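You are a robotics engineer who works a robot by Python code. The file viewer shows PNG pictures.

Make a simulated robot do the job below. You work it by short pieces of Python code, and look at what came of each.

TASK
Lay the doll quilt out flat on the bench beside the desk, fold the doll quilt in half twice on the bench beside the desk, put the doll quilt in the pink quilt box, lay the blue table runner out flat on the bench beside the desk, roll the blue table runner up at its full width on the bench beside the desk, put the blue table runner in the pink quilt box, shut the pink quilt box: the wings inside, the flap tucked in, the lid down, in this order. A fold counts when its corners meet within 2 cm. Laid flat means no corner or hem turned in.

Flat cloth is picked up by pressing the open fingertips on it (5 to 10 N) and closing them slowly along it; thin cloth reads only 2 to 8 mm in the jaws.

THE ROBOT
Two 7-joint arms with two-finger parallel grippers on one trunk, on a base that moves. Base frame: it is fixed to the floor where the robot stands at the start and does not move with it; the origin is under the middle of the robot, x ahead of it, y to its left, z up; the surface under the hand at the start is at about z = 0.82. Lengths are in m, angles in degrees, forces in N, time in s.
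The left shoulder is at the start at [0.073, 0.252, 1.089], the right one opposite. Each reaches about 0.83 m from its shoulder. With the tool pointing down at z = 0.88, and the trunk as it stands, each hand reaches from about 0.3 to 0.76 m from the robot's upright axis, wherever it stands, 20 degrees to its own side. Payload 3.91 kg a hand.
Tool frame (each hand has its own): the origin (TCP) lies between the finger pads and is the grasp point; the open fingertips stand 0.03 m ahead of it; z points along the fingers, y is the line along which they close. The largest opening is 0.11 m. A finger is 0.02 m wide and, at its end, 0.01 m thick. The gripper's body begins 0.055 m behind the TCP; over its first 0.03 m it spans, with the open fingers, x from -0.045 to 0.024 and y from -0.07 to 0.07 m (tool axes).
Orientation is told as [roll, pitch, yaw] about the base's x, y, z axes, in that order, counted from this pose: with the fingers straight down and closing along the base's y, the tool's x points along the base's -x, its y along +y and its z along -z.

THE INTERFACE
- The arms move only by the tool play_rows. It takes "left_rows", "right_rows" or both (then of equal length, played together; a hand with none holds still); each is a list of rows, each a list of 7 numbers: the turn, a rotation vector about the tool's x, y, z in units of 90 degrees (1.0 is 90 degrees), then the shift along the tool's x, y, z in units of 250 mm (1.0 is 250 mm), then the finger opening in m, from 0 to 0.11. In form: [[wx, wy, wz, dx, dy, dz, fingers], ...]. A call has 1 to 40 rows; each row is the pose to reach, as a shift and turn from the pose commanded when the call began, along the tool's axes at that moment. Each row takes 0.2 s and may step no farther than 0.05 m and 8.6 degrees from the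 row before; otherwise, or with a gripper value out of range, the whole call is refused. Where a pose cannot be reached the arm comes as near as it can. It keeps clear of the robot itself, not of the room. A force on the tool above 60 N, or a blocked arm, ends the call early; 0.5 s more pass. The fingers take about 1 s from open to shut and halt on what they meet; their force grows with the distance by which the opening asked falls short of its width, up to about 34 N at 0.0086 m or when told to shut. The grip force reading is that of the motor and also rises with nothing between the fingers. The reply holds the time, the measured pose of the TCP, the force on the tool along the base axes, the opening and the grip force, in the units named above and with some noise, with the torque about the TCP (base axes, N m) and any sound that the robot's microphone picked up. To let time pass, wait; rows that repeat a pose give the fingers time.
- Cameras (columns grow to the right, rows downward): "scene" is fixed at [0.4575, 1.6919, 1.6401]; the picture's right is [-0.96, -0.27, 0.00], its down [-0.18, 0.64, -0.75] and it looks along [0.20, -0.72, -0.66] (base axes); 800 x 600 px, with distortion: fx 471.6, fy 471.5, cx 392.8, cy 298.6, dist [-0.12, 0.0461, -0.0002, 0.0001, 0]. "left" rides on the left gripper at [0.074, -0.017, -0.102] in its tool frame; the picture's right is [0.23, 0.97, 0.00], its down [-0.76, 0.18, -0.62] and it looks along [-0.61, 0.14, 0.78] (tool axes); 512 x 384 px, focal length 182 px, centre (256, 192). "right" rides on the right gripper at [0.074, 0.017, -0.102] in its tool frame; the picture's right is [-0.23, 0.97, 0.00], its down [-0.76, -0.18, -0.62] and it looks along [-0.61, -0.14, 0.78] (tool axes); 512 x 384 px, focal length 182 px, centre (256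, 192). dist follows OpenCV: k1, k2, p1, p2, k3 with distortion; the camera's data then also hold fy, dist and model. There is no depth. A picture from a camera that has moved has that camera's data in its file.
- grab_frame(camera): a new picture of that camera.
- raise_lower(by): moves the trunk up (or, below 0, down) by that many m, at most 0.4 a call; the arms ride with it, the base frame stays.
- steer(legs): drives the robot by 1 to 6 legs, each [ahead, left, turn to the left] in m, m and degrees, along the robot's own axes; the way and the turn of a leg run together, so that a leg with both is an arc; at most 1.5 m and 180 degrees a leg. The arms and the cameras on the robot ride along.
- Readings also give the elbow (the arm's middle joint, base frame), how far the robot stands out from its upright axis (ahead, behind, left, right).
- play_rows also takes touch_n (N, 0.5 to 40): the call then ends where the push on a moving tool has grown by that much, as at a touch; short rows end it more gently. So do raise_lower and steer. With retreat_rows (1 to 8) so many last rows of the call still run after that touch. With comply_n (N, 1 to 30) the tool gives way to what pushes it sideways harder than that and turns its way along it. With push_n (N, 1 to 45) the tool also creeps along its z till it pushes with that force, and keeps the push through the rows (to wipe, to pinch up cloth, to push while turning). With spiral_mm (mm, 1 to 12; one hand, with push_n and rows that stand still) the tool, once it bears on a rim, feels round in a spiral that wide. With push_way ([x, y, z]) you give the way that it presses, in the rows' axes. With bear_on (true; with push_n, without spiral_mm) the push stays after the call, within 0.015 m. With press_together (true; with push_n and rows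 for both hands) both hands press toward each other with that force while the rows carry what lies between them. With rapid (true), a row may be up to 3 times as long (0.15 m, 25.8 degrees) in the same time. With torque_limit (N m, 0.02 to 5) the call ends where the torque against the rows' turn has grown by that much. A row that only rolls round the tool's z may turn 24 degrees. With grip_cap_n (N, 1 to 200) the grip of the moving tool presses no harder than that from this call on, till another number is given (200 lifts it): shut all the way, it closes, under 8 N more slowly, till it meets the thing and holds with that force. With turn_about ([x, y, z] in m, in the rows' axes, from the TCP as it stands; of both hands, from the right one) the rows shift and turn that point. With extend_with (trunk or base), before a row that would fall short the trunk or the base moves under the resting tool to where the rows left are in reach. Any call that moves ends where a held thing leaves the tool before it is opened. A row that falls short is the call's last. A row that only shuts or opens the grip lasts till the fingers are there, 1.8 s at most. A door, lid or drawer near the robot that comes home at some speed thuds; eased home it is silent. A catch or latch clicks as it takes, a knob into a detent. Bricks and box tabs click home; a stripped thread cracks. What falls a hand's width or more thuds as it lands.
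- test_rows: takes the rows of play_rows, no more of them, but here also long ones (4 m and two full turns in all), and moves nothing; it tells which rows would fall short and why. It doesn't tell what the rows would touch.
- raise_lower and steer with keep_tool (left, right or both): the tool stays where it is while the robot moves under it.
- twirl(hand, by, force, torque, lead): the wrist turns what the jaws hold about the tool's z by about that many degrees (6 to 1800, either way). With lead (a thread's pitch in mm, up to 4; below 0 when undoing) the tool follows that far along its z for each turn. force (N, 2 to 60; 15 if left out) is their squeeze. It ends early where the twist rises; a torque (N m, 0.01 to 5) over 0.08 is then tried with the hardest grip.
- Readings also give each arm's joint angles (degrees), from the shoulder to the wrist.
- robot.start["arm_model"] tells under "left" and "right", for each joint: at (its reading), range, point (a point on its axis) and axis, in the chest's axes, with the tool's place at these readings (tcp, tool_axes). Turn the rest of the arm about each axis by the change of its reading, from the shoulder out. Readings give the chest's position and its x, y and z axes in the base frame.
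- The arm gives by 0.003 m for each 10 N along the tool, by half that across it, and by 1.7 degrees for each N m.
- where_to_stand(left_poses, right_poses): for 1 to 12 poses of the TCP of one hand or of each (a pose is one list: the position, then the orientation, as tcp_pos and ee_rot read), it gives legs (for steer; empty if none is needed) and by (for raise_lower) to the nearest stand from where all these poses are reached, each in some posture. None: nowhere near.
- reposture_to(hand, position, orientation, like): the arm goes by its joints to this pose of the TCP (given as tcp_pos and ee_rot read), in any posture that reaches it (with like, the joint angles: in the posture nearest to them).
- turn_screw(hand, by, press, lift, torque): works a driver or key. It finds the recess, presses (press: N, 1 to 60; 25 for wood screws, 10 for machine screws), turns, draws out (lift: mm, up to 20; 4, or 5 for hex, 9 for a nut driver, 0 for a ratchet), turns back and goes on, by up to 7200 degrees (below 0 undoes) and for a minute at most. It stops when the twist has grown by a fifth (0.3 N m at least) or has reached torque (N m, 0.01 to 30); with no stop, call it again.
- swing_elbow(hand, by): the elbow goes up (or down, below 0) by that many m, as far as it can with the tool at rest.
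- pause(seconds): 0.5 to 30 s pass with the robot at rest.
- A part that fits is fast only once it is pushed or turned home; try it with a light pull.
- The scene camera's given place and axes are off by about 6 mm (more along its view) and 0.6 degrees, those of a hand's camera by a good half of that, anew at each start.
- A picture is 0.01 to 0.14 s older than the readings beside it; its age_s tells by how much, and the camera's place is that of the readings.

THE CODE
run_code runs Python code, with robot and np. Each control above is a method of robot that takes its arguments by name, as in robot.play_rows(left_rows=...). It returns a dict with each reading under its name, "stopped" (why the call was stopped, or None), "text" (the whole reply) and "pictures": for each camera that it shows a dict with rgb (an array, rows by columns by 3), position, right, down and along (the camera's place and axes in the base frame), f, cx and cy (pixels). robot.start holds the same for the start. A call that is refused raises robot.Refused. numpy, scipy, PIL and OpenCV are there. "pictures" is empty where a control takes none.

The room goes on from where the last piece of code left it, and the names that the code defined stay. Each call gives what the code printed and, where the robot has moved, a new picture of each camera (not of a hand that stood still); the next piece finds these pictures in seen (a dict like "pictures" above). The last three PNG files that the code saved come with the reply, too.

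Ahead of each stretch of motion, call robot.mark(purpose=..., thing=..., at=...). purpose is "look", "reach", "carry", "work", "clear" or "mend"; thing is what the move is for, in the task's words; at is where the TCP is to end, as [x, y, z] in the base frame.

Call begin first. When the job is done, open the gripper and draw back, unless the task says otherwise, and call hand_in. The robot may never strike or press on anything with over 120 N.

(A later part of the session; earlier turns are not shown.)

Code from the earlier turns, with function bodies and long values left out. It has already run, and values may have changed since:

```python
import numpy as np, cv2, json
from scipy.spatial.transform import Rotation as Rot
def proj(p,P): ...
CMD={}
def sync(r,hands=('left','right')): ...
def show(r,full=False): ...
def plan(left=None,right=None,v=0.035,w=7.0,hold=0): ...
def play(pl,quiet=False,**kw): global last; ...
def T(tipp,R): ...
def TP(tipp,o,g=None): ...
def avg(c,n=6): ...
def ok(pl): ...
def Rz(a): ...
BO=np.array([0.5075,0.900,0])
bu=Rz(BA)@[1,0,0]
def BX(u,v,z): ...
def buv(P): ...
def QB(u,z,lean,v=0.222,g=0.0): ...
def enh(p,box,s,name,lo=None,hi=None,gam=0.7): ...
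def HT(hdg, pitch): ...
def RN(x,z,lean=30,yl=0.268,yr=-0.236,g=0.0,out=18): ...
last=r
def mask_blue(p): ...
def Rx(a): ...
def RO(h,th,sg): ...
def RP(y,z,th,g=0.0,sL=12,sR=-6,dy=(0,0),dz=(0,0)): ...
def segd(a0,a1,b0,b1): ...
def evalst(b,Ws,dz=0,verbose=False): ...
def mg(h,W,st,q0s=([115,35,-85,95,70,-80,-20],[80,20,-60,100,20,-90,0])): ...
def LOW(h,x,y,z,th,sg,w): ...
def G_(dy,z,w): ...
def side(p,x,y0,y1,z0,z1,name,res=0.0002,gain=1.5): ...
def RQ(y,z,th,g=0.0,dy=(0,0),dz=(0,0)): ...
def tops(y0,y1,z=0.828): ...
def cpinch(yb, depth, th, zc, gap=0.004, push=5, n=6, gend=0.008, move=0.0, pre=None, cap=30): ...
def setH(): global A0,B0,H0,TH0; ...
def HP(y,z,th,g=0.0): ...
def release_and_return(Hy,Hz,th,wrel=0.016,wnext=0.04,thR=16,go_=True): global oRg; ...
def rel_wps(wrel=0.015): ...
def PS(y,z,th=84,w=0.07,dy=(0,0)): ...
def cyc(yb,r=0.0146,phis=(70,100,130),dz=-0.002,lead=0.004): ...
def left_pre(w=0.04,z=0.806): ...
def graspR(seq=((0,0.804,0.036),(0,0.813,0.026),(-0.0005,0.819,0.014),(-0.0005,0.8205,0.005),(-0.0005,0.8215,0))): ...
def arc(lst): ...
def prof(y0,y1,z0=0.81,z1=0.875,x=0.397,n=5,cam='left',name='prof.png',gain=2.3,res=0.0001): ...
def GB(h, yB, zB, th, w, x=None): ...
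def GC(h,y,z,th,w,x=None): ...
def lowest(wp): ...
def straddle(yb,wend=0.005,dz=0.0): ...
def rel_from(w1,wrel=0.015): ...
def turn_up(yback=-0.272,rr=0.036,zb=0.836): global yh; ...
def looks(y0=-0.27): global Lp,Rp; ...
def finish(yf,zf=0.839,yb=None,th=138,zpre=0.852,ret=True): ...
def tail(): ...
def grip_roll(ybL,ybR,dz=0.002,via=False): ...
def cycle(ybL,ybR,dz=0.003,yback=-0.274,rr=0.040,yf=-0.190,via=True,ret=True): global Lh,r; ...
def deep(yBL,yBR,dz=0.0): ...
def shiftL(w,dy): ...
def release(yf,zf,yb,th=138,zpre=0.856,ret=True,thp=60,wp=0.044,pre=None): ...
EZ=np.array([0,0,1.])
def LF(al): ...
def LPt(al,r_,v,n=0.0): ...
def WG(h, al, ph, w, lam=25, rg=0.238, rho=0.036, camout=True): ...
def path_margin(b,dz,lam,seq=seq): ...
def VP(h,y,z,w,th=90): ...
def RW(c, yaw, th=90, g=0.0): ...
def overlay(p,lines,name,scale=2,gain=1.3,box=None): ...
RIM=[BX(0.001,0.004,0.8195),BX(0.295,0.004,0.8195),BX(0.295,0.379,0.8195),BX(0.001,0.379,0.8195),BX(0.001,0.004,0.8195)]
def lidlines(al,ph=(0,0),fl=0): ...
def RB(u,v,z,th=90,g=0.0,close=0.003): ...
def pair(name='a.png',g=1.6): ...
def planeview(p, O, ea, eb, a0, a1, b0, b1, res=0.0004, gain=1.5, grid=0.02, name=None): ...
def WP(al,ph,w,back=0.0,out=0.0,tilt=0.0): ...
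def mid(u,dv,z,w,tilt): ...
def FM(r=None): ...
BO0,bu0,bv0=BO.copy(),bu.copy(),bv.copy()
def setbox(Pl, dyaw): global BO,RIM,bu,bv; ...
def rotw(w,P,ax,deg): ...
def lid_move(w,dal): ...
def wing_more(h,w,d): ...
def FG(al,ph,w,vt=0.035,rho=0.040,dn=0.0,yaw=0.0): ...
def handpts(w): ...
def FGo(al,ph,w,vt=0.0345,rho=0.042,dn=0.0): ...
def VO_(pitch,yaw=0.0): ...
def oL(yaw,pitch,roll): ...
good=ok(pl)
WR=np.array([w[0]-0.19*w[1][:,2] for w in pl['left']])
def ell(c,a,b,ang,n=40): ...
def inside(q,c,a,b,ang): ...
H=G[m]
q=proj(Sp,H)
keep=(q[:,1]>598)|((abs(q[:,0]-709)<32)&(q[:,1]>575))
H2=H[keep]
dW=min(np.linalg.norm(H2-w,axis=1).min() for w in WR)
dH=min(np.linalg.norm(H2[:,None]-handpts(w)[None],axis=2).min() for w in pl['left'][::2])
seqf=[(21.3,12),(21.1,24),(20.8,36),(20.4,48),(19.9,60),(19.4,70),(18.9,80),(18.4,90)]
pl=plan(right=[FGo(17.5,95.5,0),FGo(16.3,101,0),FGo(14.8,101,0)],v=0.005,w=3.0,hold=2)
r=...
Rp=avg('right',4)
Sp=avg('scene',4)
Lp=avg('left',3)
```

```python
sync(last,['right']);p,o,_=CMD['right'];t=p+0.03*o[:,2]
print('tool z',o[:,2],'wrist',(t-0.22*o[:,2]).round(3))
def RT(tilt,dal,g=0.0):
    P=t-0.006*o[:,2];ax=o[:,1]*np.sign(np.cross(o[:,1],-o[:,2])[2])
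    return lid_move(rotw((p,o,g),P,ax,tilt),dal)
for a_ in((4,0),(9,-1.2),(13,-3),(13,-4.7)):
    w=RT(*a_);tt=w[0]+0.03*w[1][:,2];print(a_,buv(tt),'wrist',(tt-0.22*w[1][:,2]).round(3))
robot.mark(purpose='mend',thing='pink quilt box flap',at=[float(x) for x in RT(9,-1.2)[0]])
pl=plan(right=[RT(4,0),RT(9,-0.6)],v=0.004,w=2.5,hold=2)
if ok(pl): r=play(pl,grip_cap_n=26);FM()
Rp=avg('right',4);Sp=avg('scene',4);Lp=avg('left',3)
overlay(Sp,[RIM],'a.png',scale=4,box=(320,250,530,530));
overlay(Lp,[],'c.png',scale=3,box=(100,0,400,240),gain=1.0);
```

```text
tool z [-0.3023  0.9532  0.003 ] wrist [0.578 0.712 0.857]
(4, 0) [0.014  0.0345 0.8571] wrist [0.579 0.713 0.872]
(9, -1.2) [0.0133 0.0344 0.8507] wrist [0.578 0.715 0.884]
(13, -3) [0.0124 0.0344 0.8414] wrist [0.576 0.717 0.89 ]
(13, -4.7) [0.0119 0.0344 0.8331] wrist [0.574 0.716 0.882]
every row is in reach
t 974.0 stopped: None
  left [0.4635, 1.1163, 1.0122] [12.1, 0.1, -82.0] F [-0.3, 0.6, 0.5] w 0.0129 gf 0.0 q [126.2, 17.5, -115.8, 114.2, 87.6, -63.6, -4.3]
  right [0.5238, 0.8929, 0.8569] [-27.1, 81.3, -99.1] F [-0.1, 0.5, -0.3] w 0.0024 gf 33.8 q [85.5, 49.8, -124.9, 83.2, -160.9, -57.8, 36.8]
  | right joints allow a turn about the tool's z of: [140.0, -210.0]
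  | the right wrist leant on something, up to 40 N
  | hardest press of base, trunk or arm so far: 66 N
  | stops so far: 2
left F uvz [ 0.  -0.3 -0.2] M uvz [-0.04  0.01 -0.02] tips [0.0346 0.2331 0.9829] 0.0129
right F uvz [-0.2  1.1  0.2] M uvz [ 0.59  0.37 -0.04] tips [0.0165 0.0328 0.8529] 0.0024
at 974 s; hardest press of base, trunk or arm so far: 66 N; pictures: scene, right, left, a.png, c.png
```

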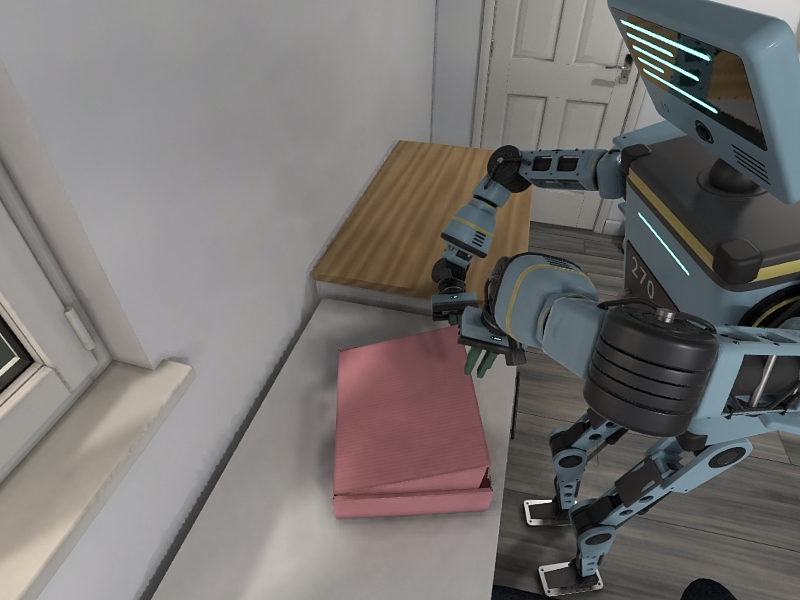

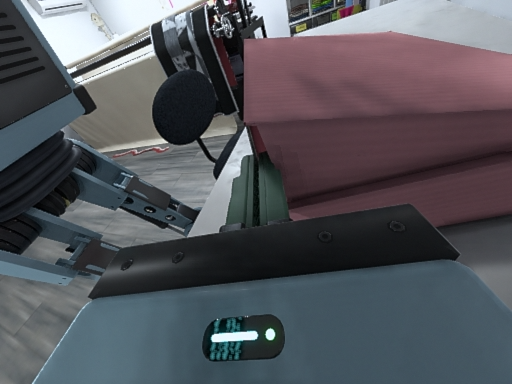

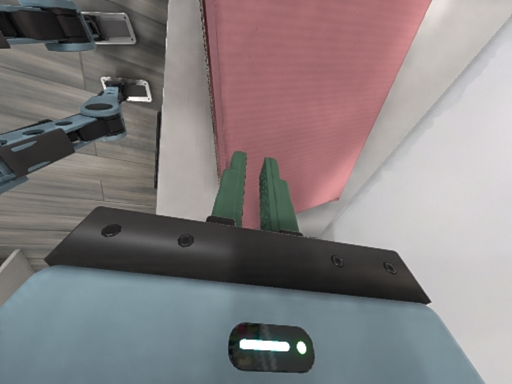

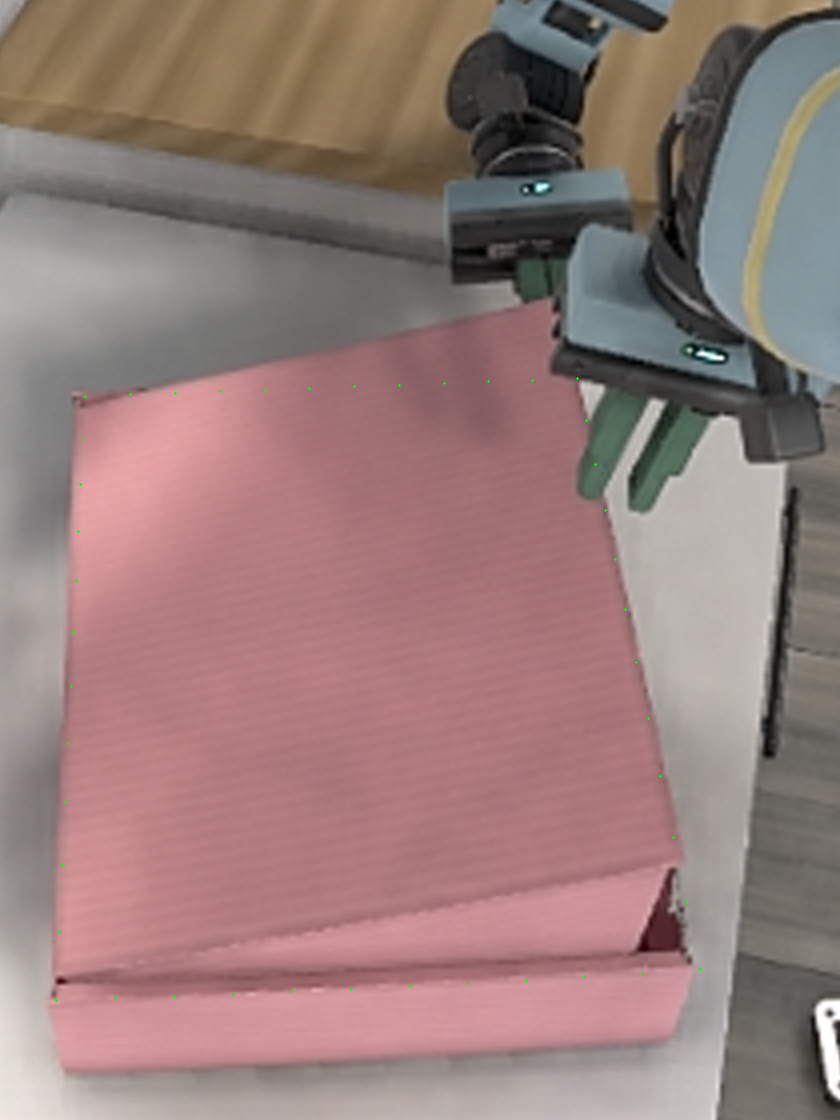

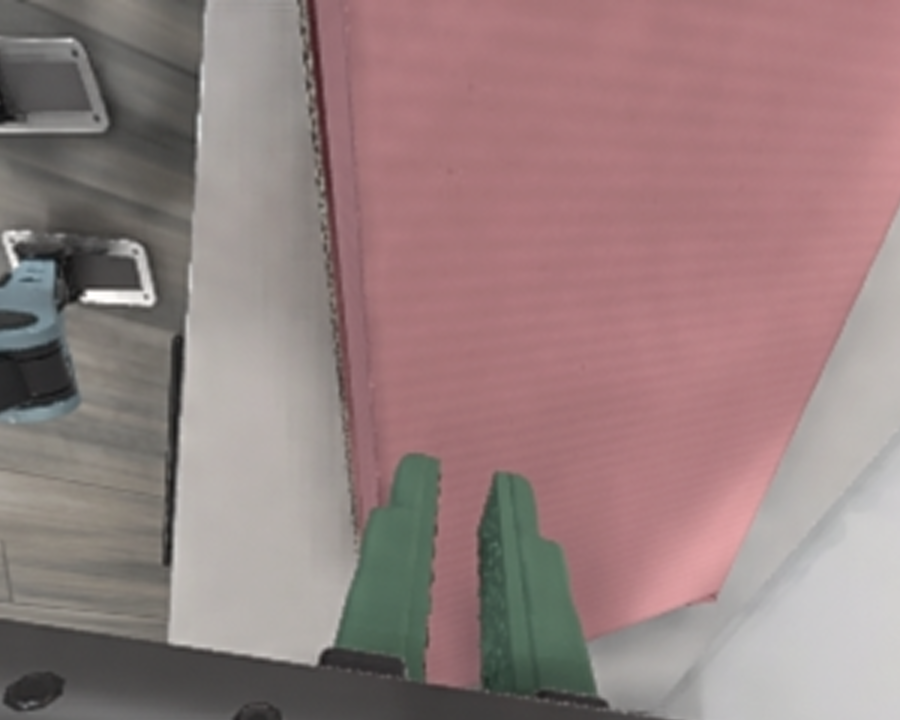

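```python
robot.mark(purpose='work',thing='pink quilt box flap',at=[float(x) for x in RT(12.5,-4.6)[0]])
pl=plan(right=[RT(10.5,-2.2),RT(12.5,-4.6)],v=0.003,w=2.5,hold=2)
if ok(pl): r=play(pl,touch_n=7);FM()
Rp=avg('right',4);Sp=avg('scene',4);Lp=avg('left',3)
overlay(Sp,[],'a.png',scale=10,box=(440,420,520,520));
overlay(Lp,[],'c.png',scale=3,box=(100,0,400,240),gain=1.0);
overlay(Rp,[],'b.png',scale=4,box=(190,20,400,240),gain=2.0);
```

```text
every row is in reach
t 976.0 stopped: None
  left [0.4634, 1.1163, 1.0119] [12.1, 0.1, -82.0] F [0.1, 0.7, -0.3] w 0.0129 gf 0.0 q [126.2, 17.5, -115.8, 114.2, 87.6, -63.6, -4.3]
  right [0.5217, 0.8926, 0.8373] [-0.2, 78.7, -72.4] F [0.4, -1.0, -0.4] w 0.0024 gf 33.9 q [84.3, 49.2, -124.8, 82.7, -162.3, -54.6, 32.9]
  | right joints allow a turn about the tool's z of: [150.0, -200.0]
  | hardest press of base, trunk or arm so far: 66 N
  | stops so far: 2
left F uvz [-0.4 -0.  -0.3] M uvz [-0.   -0.01  0.03] tips [0.0345 0.2331 0.9826] 0.0129
right F uvz [ 0.2 -0.5  0.4] M uvz [0.57 0.34 0.01] tips [0.0146 0.0328 0.8314] 0.0024
at 976 s; hardest press of base, trunk or arm so far: 66 N; pictures: scene, right, a.png, c.png, b.png
```

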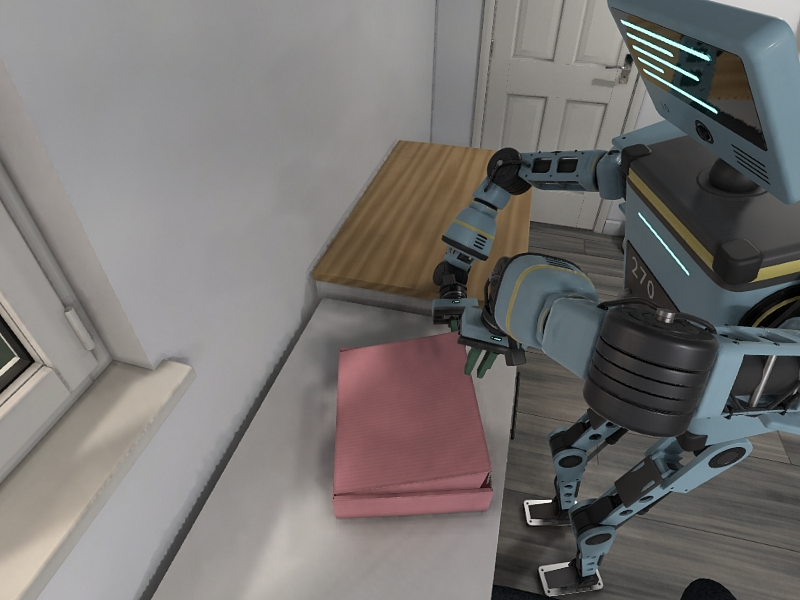

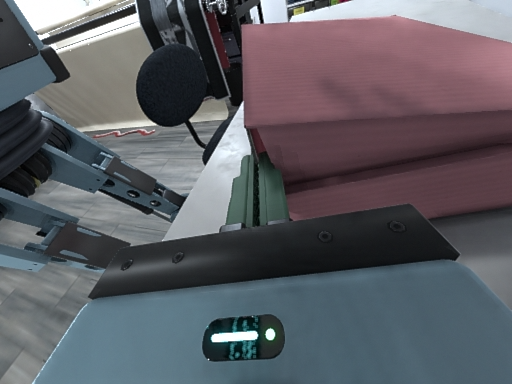

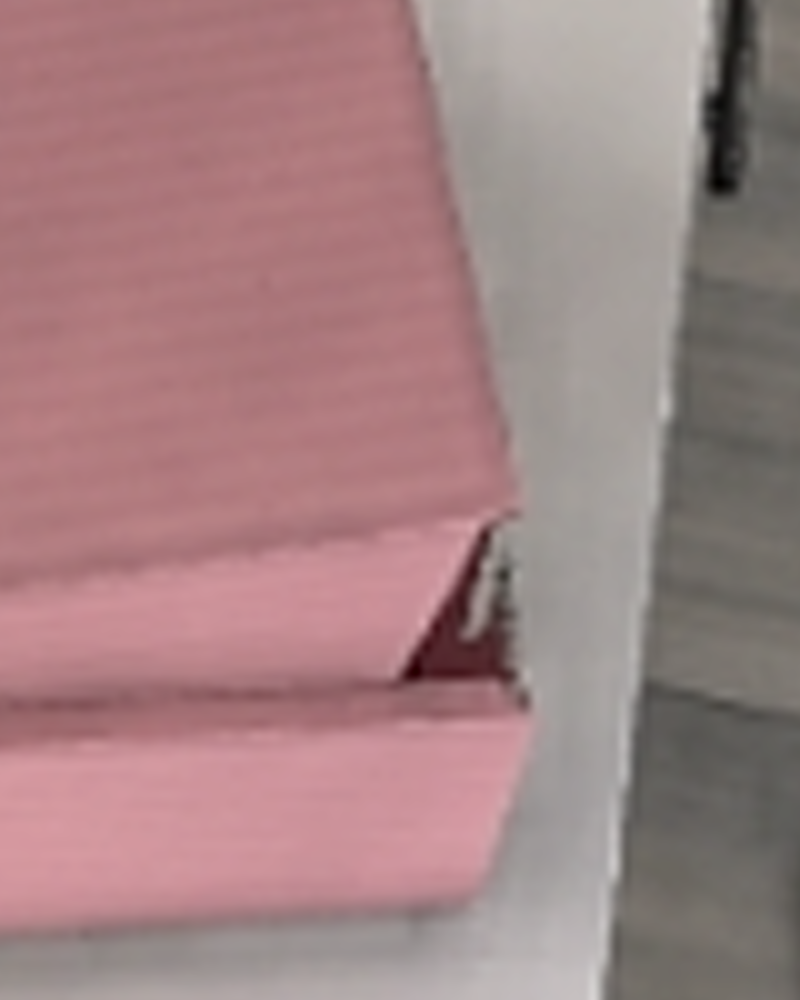

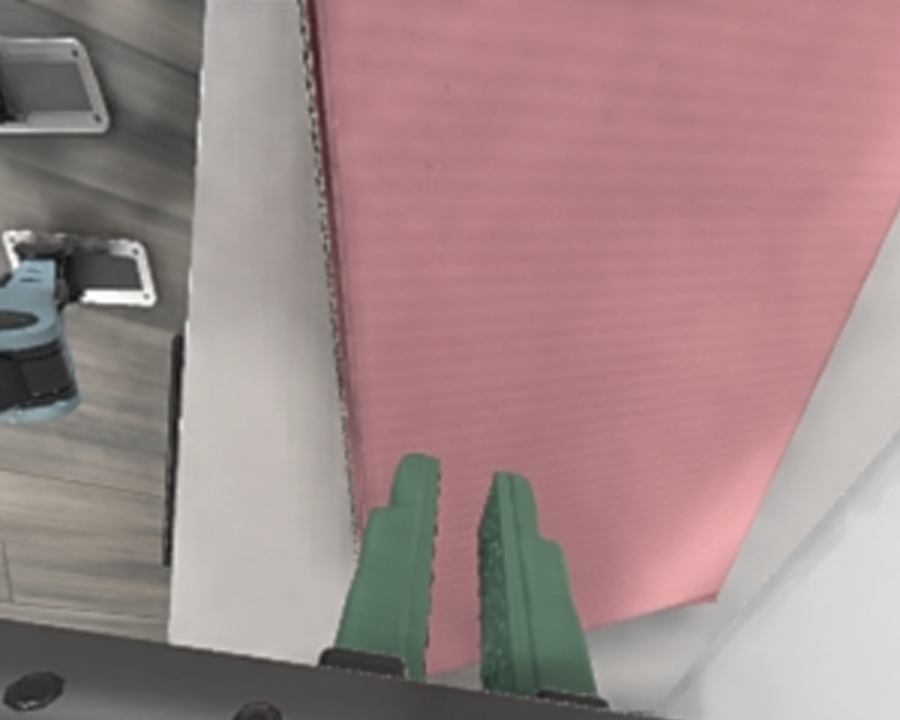

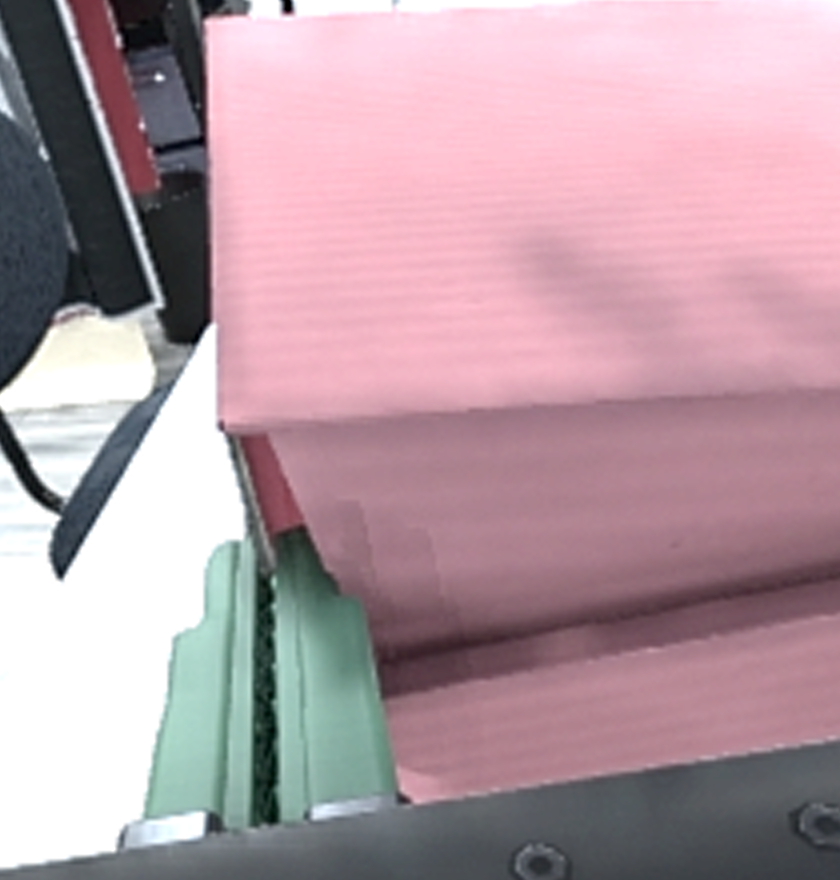

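```python
setbox(BX(0.295+0.003,0.379,0),0.35)
oP=VO_(79,-6)
robot.mark(purpose='reach',thing='pink quilt box lid',at=[float(x) for x in T(LPt(11.3,0.260,0.2,-0.003),oP)])
pl=plan(left=[TP(LPt(11.3,0.260,0.205,-0.02),oP,0.012),TP(LPt(11.3,0.260,0.2,-0.003),oP,0.012)],v=[0.025,0.007],w=5)
if ok(pl): r=play(pl,quiet=True);FM()
p,o,_=CMD['right'];t=p+0.03*o[:,2];outw=-bu
Wr=[TP(t+0.0035*outw+[0,0,0.001],o,0.010),TP(t+0.0035*outw+[0,0,0.003]-0.03*o[:,2],o,0.010),TP(t+0.02*outw+[0,0,0.035]-0.055*o[:,2],o,0.010)]
print([(w[0]-0.19*w[1][:,2]).round(3) for w in Wr])
robot.mark(purpose='clear',thing='pink quilt box flap',at=[float(x) for x in Wr[-1][0]])
pl=plan(right=Wr,v=[0.0015,0.008,0.015],w=5)
if r['stopped'] is None and ok(pl): r=play(pl);FM()
Rp=avg('right',3);Sp=avg('scene',3);Lp=avg('left',3)
overlay(Sp,[RIM],'a.png',scale=4,box=(320,300,530,530));
overlay(Rp,[],'b.png',scale=3,box=(150,20,512,240),gain=1.7);
```

```text
every row is in reach
left F uvz [0.2 3.6 6.5] M uvz [ 0.08  0.07 -0.01] tips [0.038  0.2004 0.8739] 0.0129
right F uvz [-0.3 -1.5 -0.4] M uvz [0.38 0.24 0.03] tips [0.01   0.0323 0.8305] 0.0024
[array([0.571, 0.715, 0.881]), array([0.579, 0.687, 0.89 ]), array([0.571, 0.659, 0.927])]
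every row is in reach
t 980.6 stopped: None
  left [0.4819, 1.0856, 0.9014] [10.9, 0.2, -78.0] F [-0.2, -0.4, 1.4] w 0.0129 gf 0.1 q [112.8, 7.7, -121.4, 102.3, 77.7, -59.1, 3.2]
  right [0.5182, 0.8346, 0.884] [3.5, 77.9, -68.8] F [0.7, 0.4, 0.4] w 0.0109 gf 0.0 q [95.9, 59.4, -133.5, 91.4, -165.0, -56.8, 34.3]
  | right joints allow a turn about the tool's z of: [140.0, -200.0]
  | hardest press of base, trunk or arm so far: 66 N
  | stops so far: 2
left F uvz [-0.3 -0.3  1.4] M uvz [ 0.02 -0.04 -0.03] tips [0.039  0.1988 0.8719] 0.0129
right F uvz [0.8 0.2 0.4] M uvz [-0.01  0.03 -0.03] tips [-0.0095 -0.0213  0.8777] 0.0109
at 981 s; hardest press of base, trunk or arm so far: 66 N; pictures: scene, right, left, a.png, b.png
```

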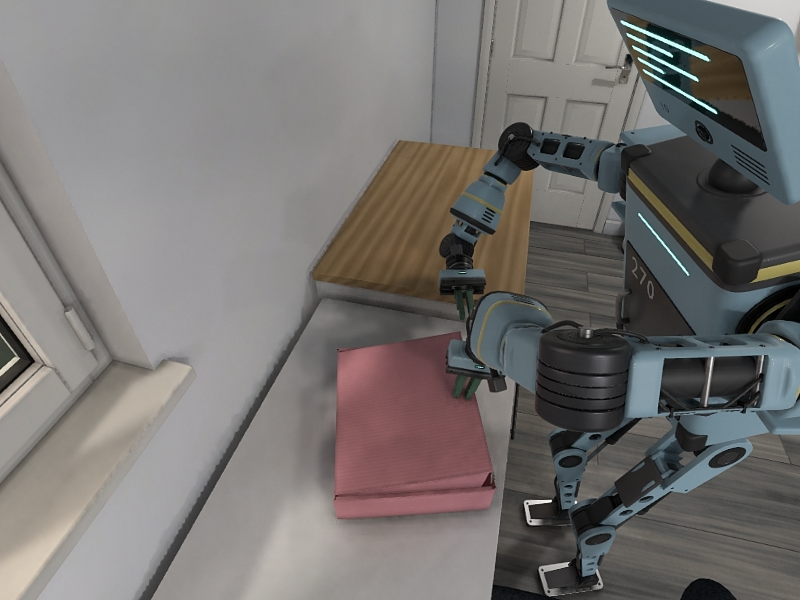

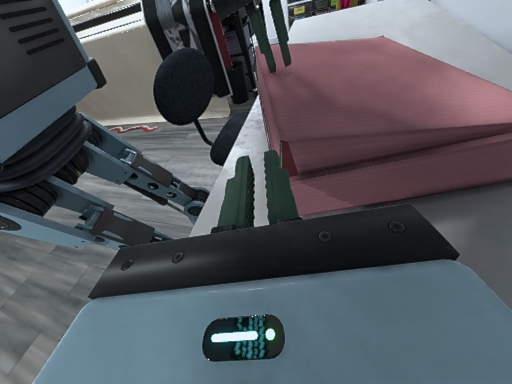

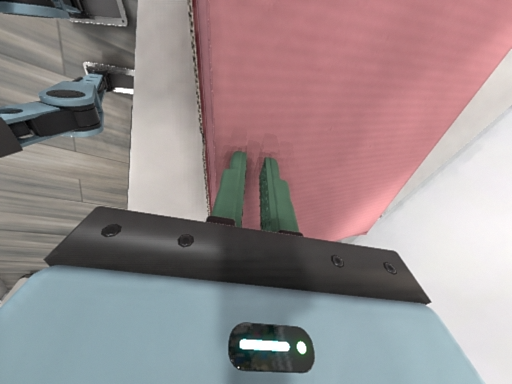

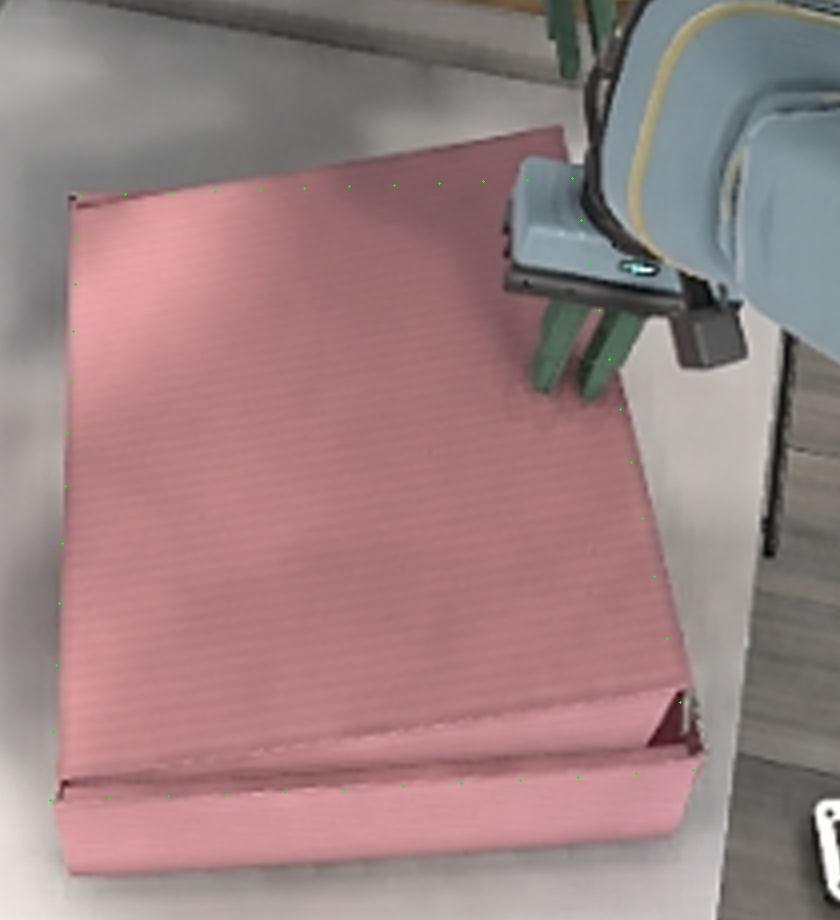

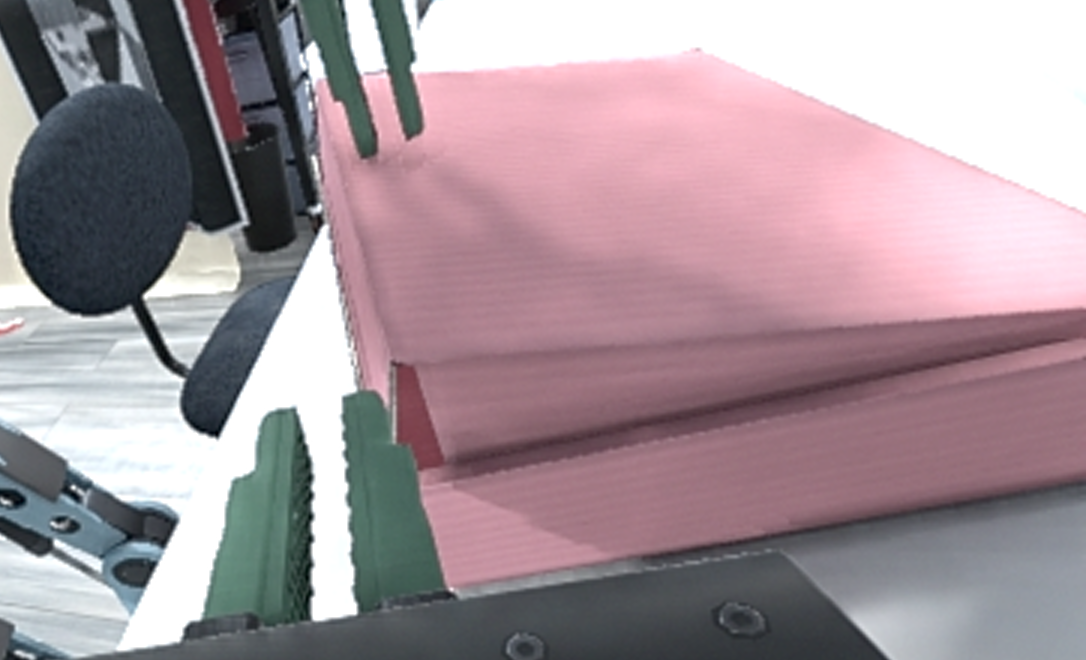

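```python
def PL(al,n=-0.002): return TP(LPt(al,0.260,0.2,n),VO_(90-al,-6),0.012)
robot.mark(purpose='work',thing='pink quilt box lid',at=[float(x) for x in PL(-0.5)[0]])
pl=plan(left=[PL(8),PL(4),PL(1),PL(-0.6)],v=[0.005,0.005,0.004,0.002],w=4,hold=3)
if ok(pl): r=play(pl,touch_n=16);FM()
Rp=avg('right',3);Sp=avg('scene',3);Lp=avg('left',3)
overlay(Sp,[RIM],'a.png',scale=4,box=(320,300,530,530));
overlay(Rp,[],'b.png',scale=3,box=(150,20,512,240),gain=1.7);
```

```text
every row is in reach
t 984.6 stopped: None
  left [0.4829, 1.0855, 0.8482] [-0.5, 0.0, -78.2] F [1.1, -0.7, 3.1] w 0.013 gf 0.2 q [104.2, 6.0, -121.1, 89.3, 89.0, -58.8, -12.1]
  right [0.5181, 0.8348, 0.884] [3.6, 77.9, -68.5] F [-0.3, -0.5, -0.5] w 0.0109 gf 0.1 q [95.7, 59.2, -133.5, 91.2, -164.9, -56.9, 34.2]
  | left joints allow a turn about the tool's z of: [160.0, -180.0]
  | hardest press of base, trunk or arm so far: 66 N
  | stops so far: 2
left F uvz [ 0.2 -0.2  2.1] M uvz [-0.03 -0.01  0.01] tips [0.034  0.1989 0.8182] 0.013
right F uvz [-0.2  0.1 -0.1] M uvz [0.   0.01 0.  ] tips [-0.0097 -0.0211  0.8777] 0.0109
at 985 s; hardest press of base, trunk or arm so far: 66 N; pictures: scene, left, a.png, b.png
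```

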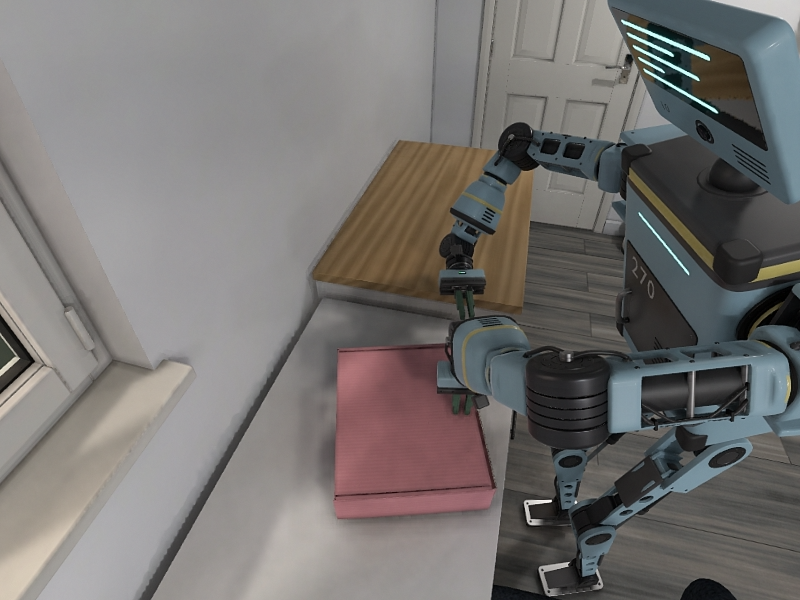

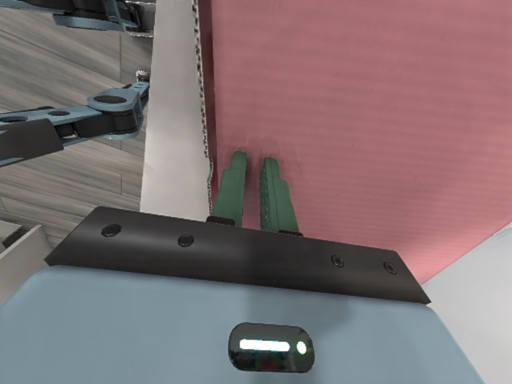

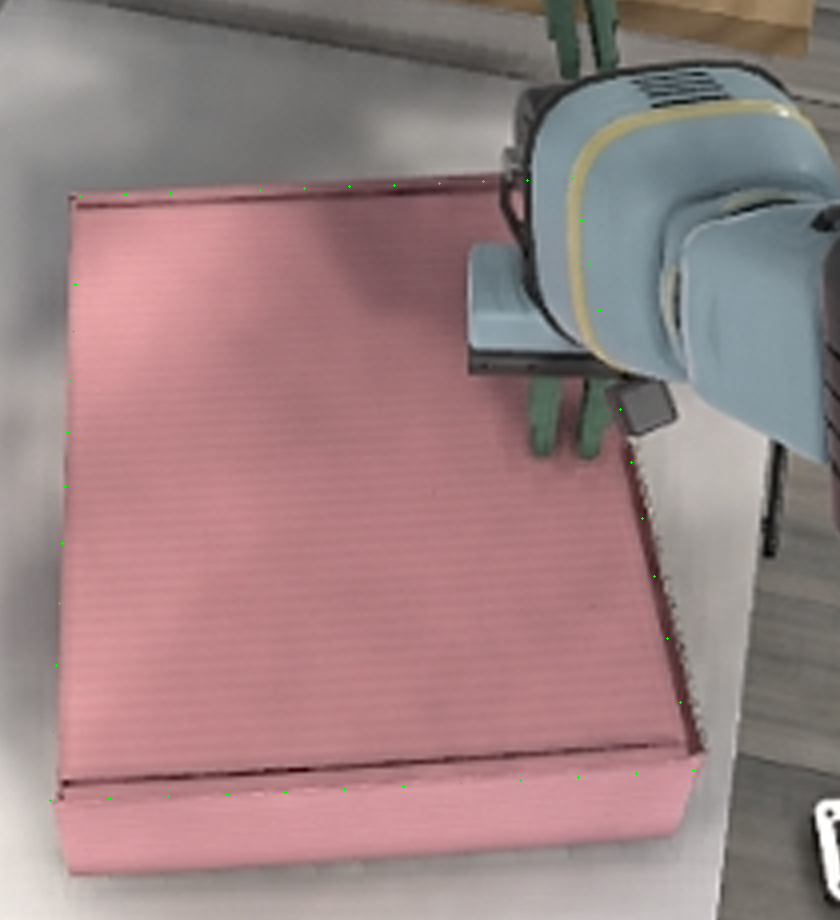

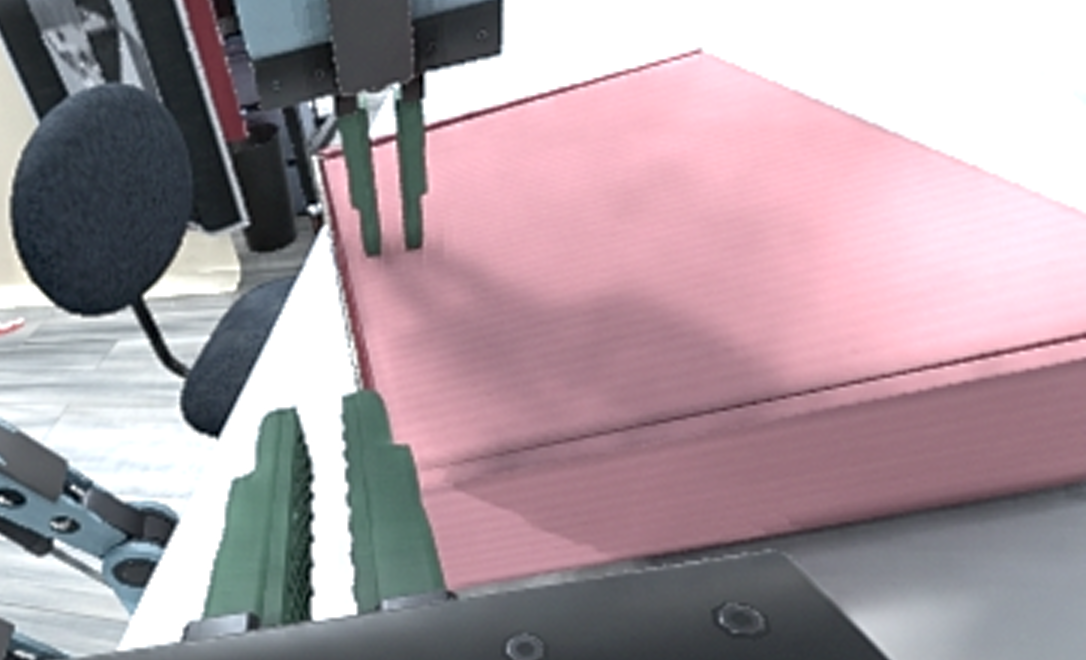

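```python
pl=plan(left=[PL(-1.4)],v=0.0012,w=4,hold=2)
if ok(pl): r=play(pl,quiet=True,touch_n=5);FM();print(r['stopped'])
up=TP(BX(0.03,0.215,0.90),VO_(88,-6),0.05)
robot.mark(purpose='clear',thing='pink quilt box lid',at=[float(x) for x in up[0]])
pl=plan(left=[PL(-0.5,-0.012),up],v=[0.005,0.018],w=4)
if ok(pl): r=play(pl)
Rp=avg('right',3);Sp=avg('scene',3);Lp=avg('left',3)
overlay(Sp,[],'a.png',scale=4,box=(320,300,530,530));
overlay(Rp,[],'b.png',scale=3,box=(150,20,512,240),gain=1.7);
```

```text
every row is in reach
left F uvz [-0.8 -0.1  1.6] M uvz [-0.04  0.   -0.01] tips [0.034  0.1989 0.8184] 0.0127
right F uvz [ 1.5 -0.6 -0.1] M uvz [-0.02  0.02  0.07] tips [-0.0098 -0.0211  0.8778] 0.0109
stopped in row 4 (left hand): the force on the tool changed by as much as was asked; the commanded pose now lies on the row's line, as far along as the tool got
every row is in reach
t 988.0 stopped: None
  left [0.4716, 1.0998, 0.9299] [1.5, 0.0, -77.8] F [-0.5, 0.6, 0.4] w 0.0506 gf 0.0 q [113.7, 11.8, -117.1, 100.7, 91.6, -63.4, -8.5]
  right [0.5182, 0.8347, 0.8837] [3.5, 78.0, -68.7] F [-0.3, -0.3, 0.2] w 0.0109 gf 0.0 q [95.6, 59.2, -133.5, 91.2, -164.9, -56.9, 34.2]
  | left joints allow a turn about the tool's z of: [160.0, -180.0]
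  | hardest press of base, trunk or arm so far: 66 N
  | stops so far: 2
at 988 s; hardest press of base, trunk or arm so far: 66 N; pictures: scene, left, a.png, b.png
```

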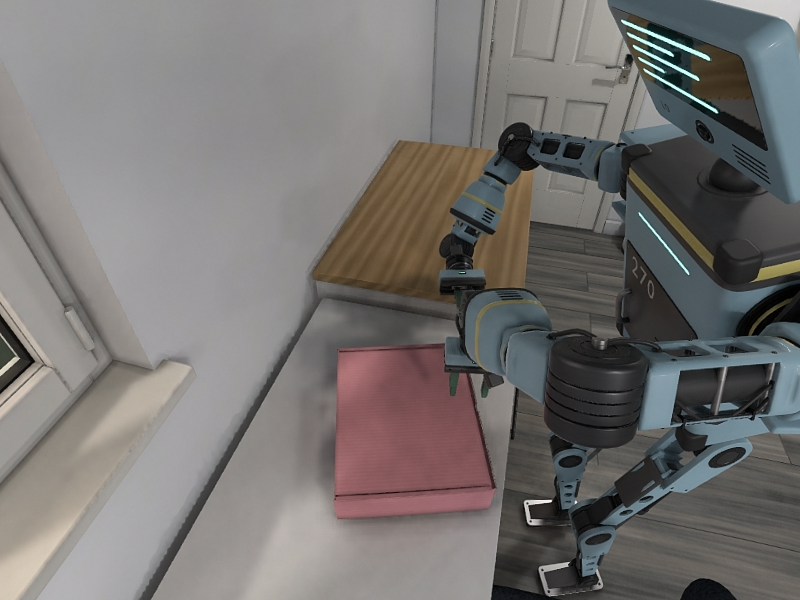

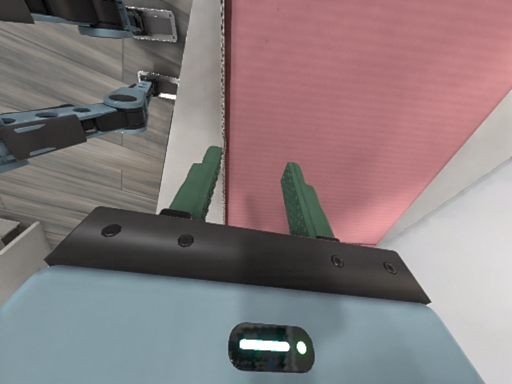

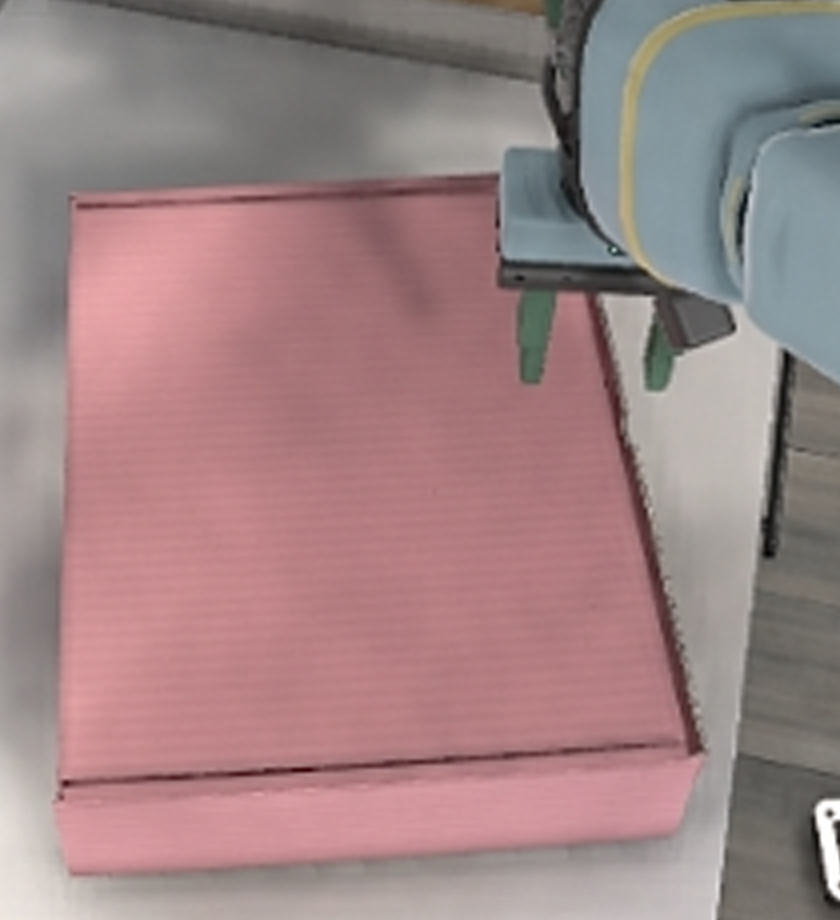

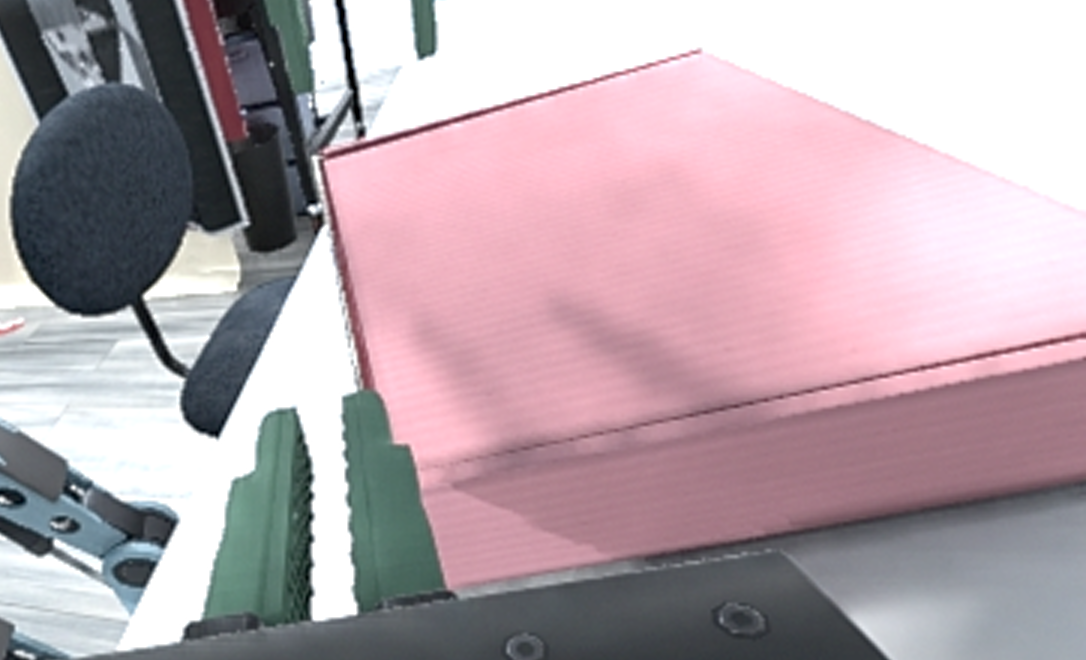

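```python
p,o,_=CMD['right'];ax=o[:,1]*np.sign(np.cross(o[:,1],-o[:,2])[2])
o2=Rz(-25)@Rot.from_rotvec(ax*np.radians(25)).as_matrix()@o
eR=TP(BX(-0.02,-0.075,0.975),o2,0.09);eL=TP(BX(0.0,0.31,0.99),VO_(88,-6),0.09)
print(eR[0]-0.19*o2[:,2],o2[:,2])
robot.mark(purpose='clear',thing='pink quilt box',at=[float(x) for x in eR[0]])
pl=plan(left=[eL],right=[eR],v=0.022,w=6);print(len(pl['left']))
if ok(pl):
    r=play(pl)
    r=robot.pause(seconds=4);last=r;show(r)
Sp=avg('scene',4);Lp=avg('left',2);Rp=avg('right',2)
overlay(Sp,[],'a.png',scale=4,box=(320,300,530,530));
print(BO-BO0,np.degrees(np.arctan2(bu[1],bu[0])))
```

```text
[0.4916 0.6349 1.1083] [ 0.1108  0.7878 -0.6058]
7
right hand would fall short: row 3, 4, 5, 6, 7 (row 3: joint 3, 5 at its end (1 is at the shoulder); short by 0.016 m and 4.0 degrees; another posture of the arm reaches the last pose; with extend_with the robot looks for a place from which the rows are in reach)
[ 0.0043 -0.0142  0.    ] 18.020000000000003
at 988 s; hardest press of base, trunk or arm so far: 66 N; pictures: scene, a.png
```

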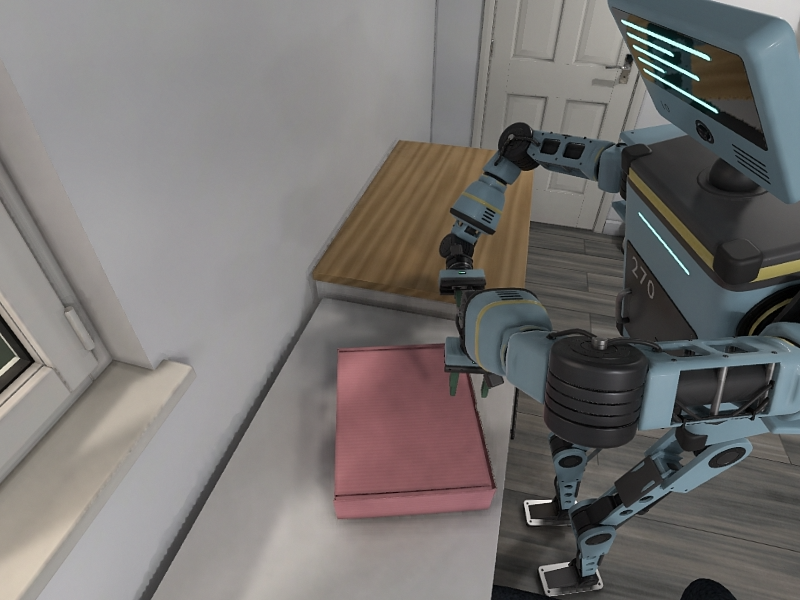

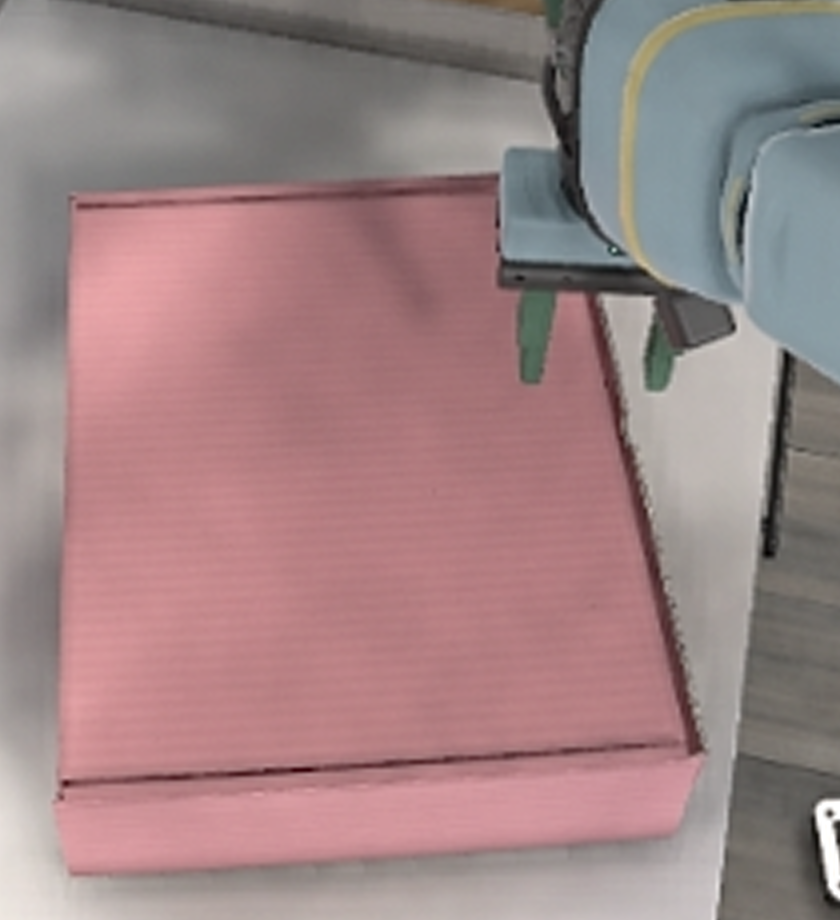

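```python
done=False
for yaw,tl,tp in((0,0,(0.0,-0.07,0.97)),(10,0,(0.0,-0.07,0.97)),(0,-6,(0.0,-0.07,0.97)),(20,0,(0.0,-0.07,0.97)),(0,-8,(0.02,-0.06,0.96))):
    o2=Rz(yaw)@Rot.from_rotvec(ax*np.radians(tl)).as_matrix()@o;eR=TP(BX(*tp),o2,0.09)
    pl=plan(left=[eL],right=[eR],v=0.022,w=6);print(yaw,tl,(eR[0]-0.19*o2[:,2]).round(3))
    if ok(pl):
        robot.mark(purpose='clear',thing='pink quilt box',at=[float(x) for x in eR[0]])
        r=play(pl);r=robot.pause(seconds=4);last=r;show(r);done=True;break
Sp=avg('scene',4);Lp=avg('left',2);Rp=avg('right',2)
overlay(Sp,[],'a.png',scale=4,box=(320,300,530,530));print(done)
```

```text
0 0 [0.598 0.614 1.017]
right hand would fall short: row 6, 7 (row 6: joint 3, 5 at its end (1 is at the shoulder); short by 0.016 m and 0.0 degrees; another posture of the arm reaches the last pose; with extend_with the robot looks for a place from which the rows are in reach)
10 0 [0.632 0.628 1.017]
right hand would fall short: row 4, 5, 6, 7 (row 4: joint 3, 5 at its end (1 is at the shoulder); short by 0.005 m and 1.0 degrees; another posture of the arm reaches the last pose; with extend_with the robot looks for a place from which the rows are in reach)
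0 -6 [0.599 0.611 0.994]
every row is in reach
t 990.4 stopped: None
  left [0.4154, 1.1805, 1.0189] [1.9, 0.0, -77.8] F [0.1, -0.7, 0.1] w 0.0903 gf 0.1 q [126.2, 30.8, -115.1, 120.0, 96.6, -68.9, -11.1]
  right [0.5457, 0.79, 0.971] [4.5, 83.8, -67.6] F [-0.6, -0.5, 0.3] w 0.0902 gf 0.0 q [112.8, 65.5, -143.5, 92.5, -164.0, -68.7, 40.8]
  | left joints allow a turn about the tool's z of: [160.0, -200.0]
  | right joints allow a turn about the tool's z of: [130.0, -210.0]
  | hardest press of base, trunk or arm so far: 66 N
  | stops so far: 2
t 994.4 stopped: None
  left [0.4153, 1.1805, 1.0188] [1.9, 0.0, -77.8] F [-0.8, -0.8, 0.6] w 0.0903 gf 0.1 q [126.2, 30.8, -115.1, 120.0, 96.6, -68.9, -11.1]
  right [0.5456, 0.7899, 0.9711] [4.6, 83.7, -67.5] F [-0.1, 0.1, -0.4] w 0.0902 gf 0.1 q [112.8, 65.6, -143.5, 92.5, -164.0, -68.6, 40.8]
  | hardest press of base, trunk or arm so far: 66 N
  | stops so far: 2
True
at 994 s; hardest press of base, trunk or arm so far: 66 N; pictures: scene, right, left, a.png
```

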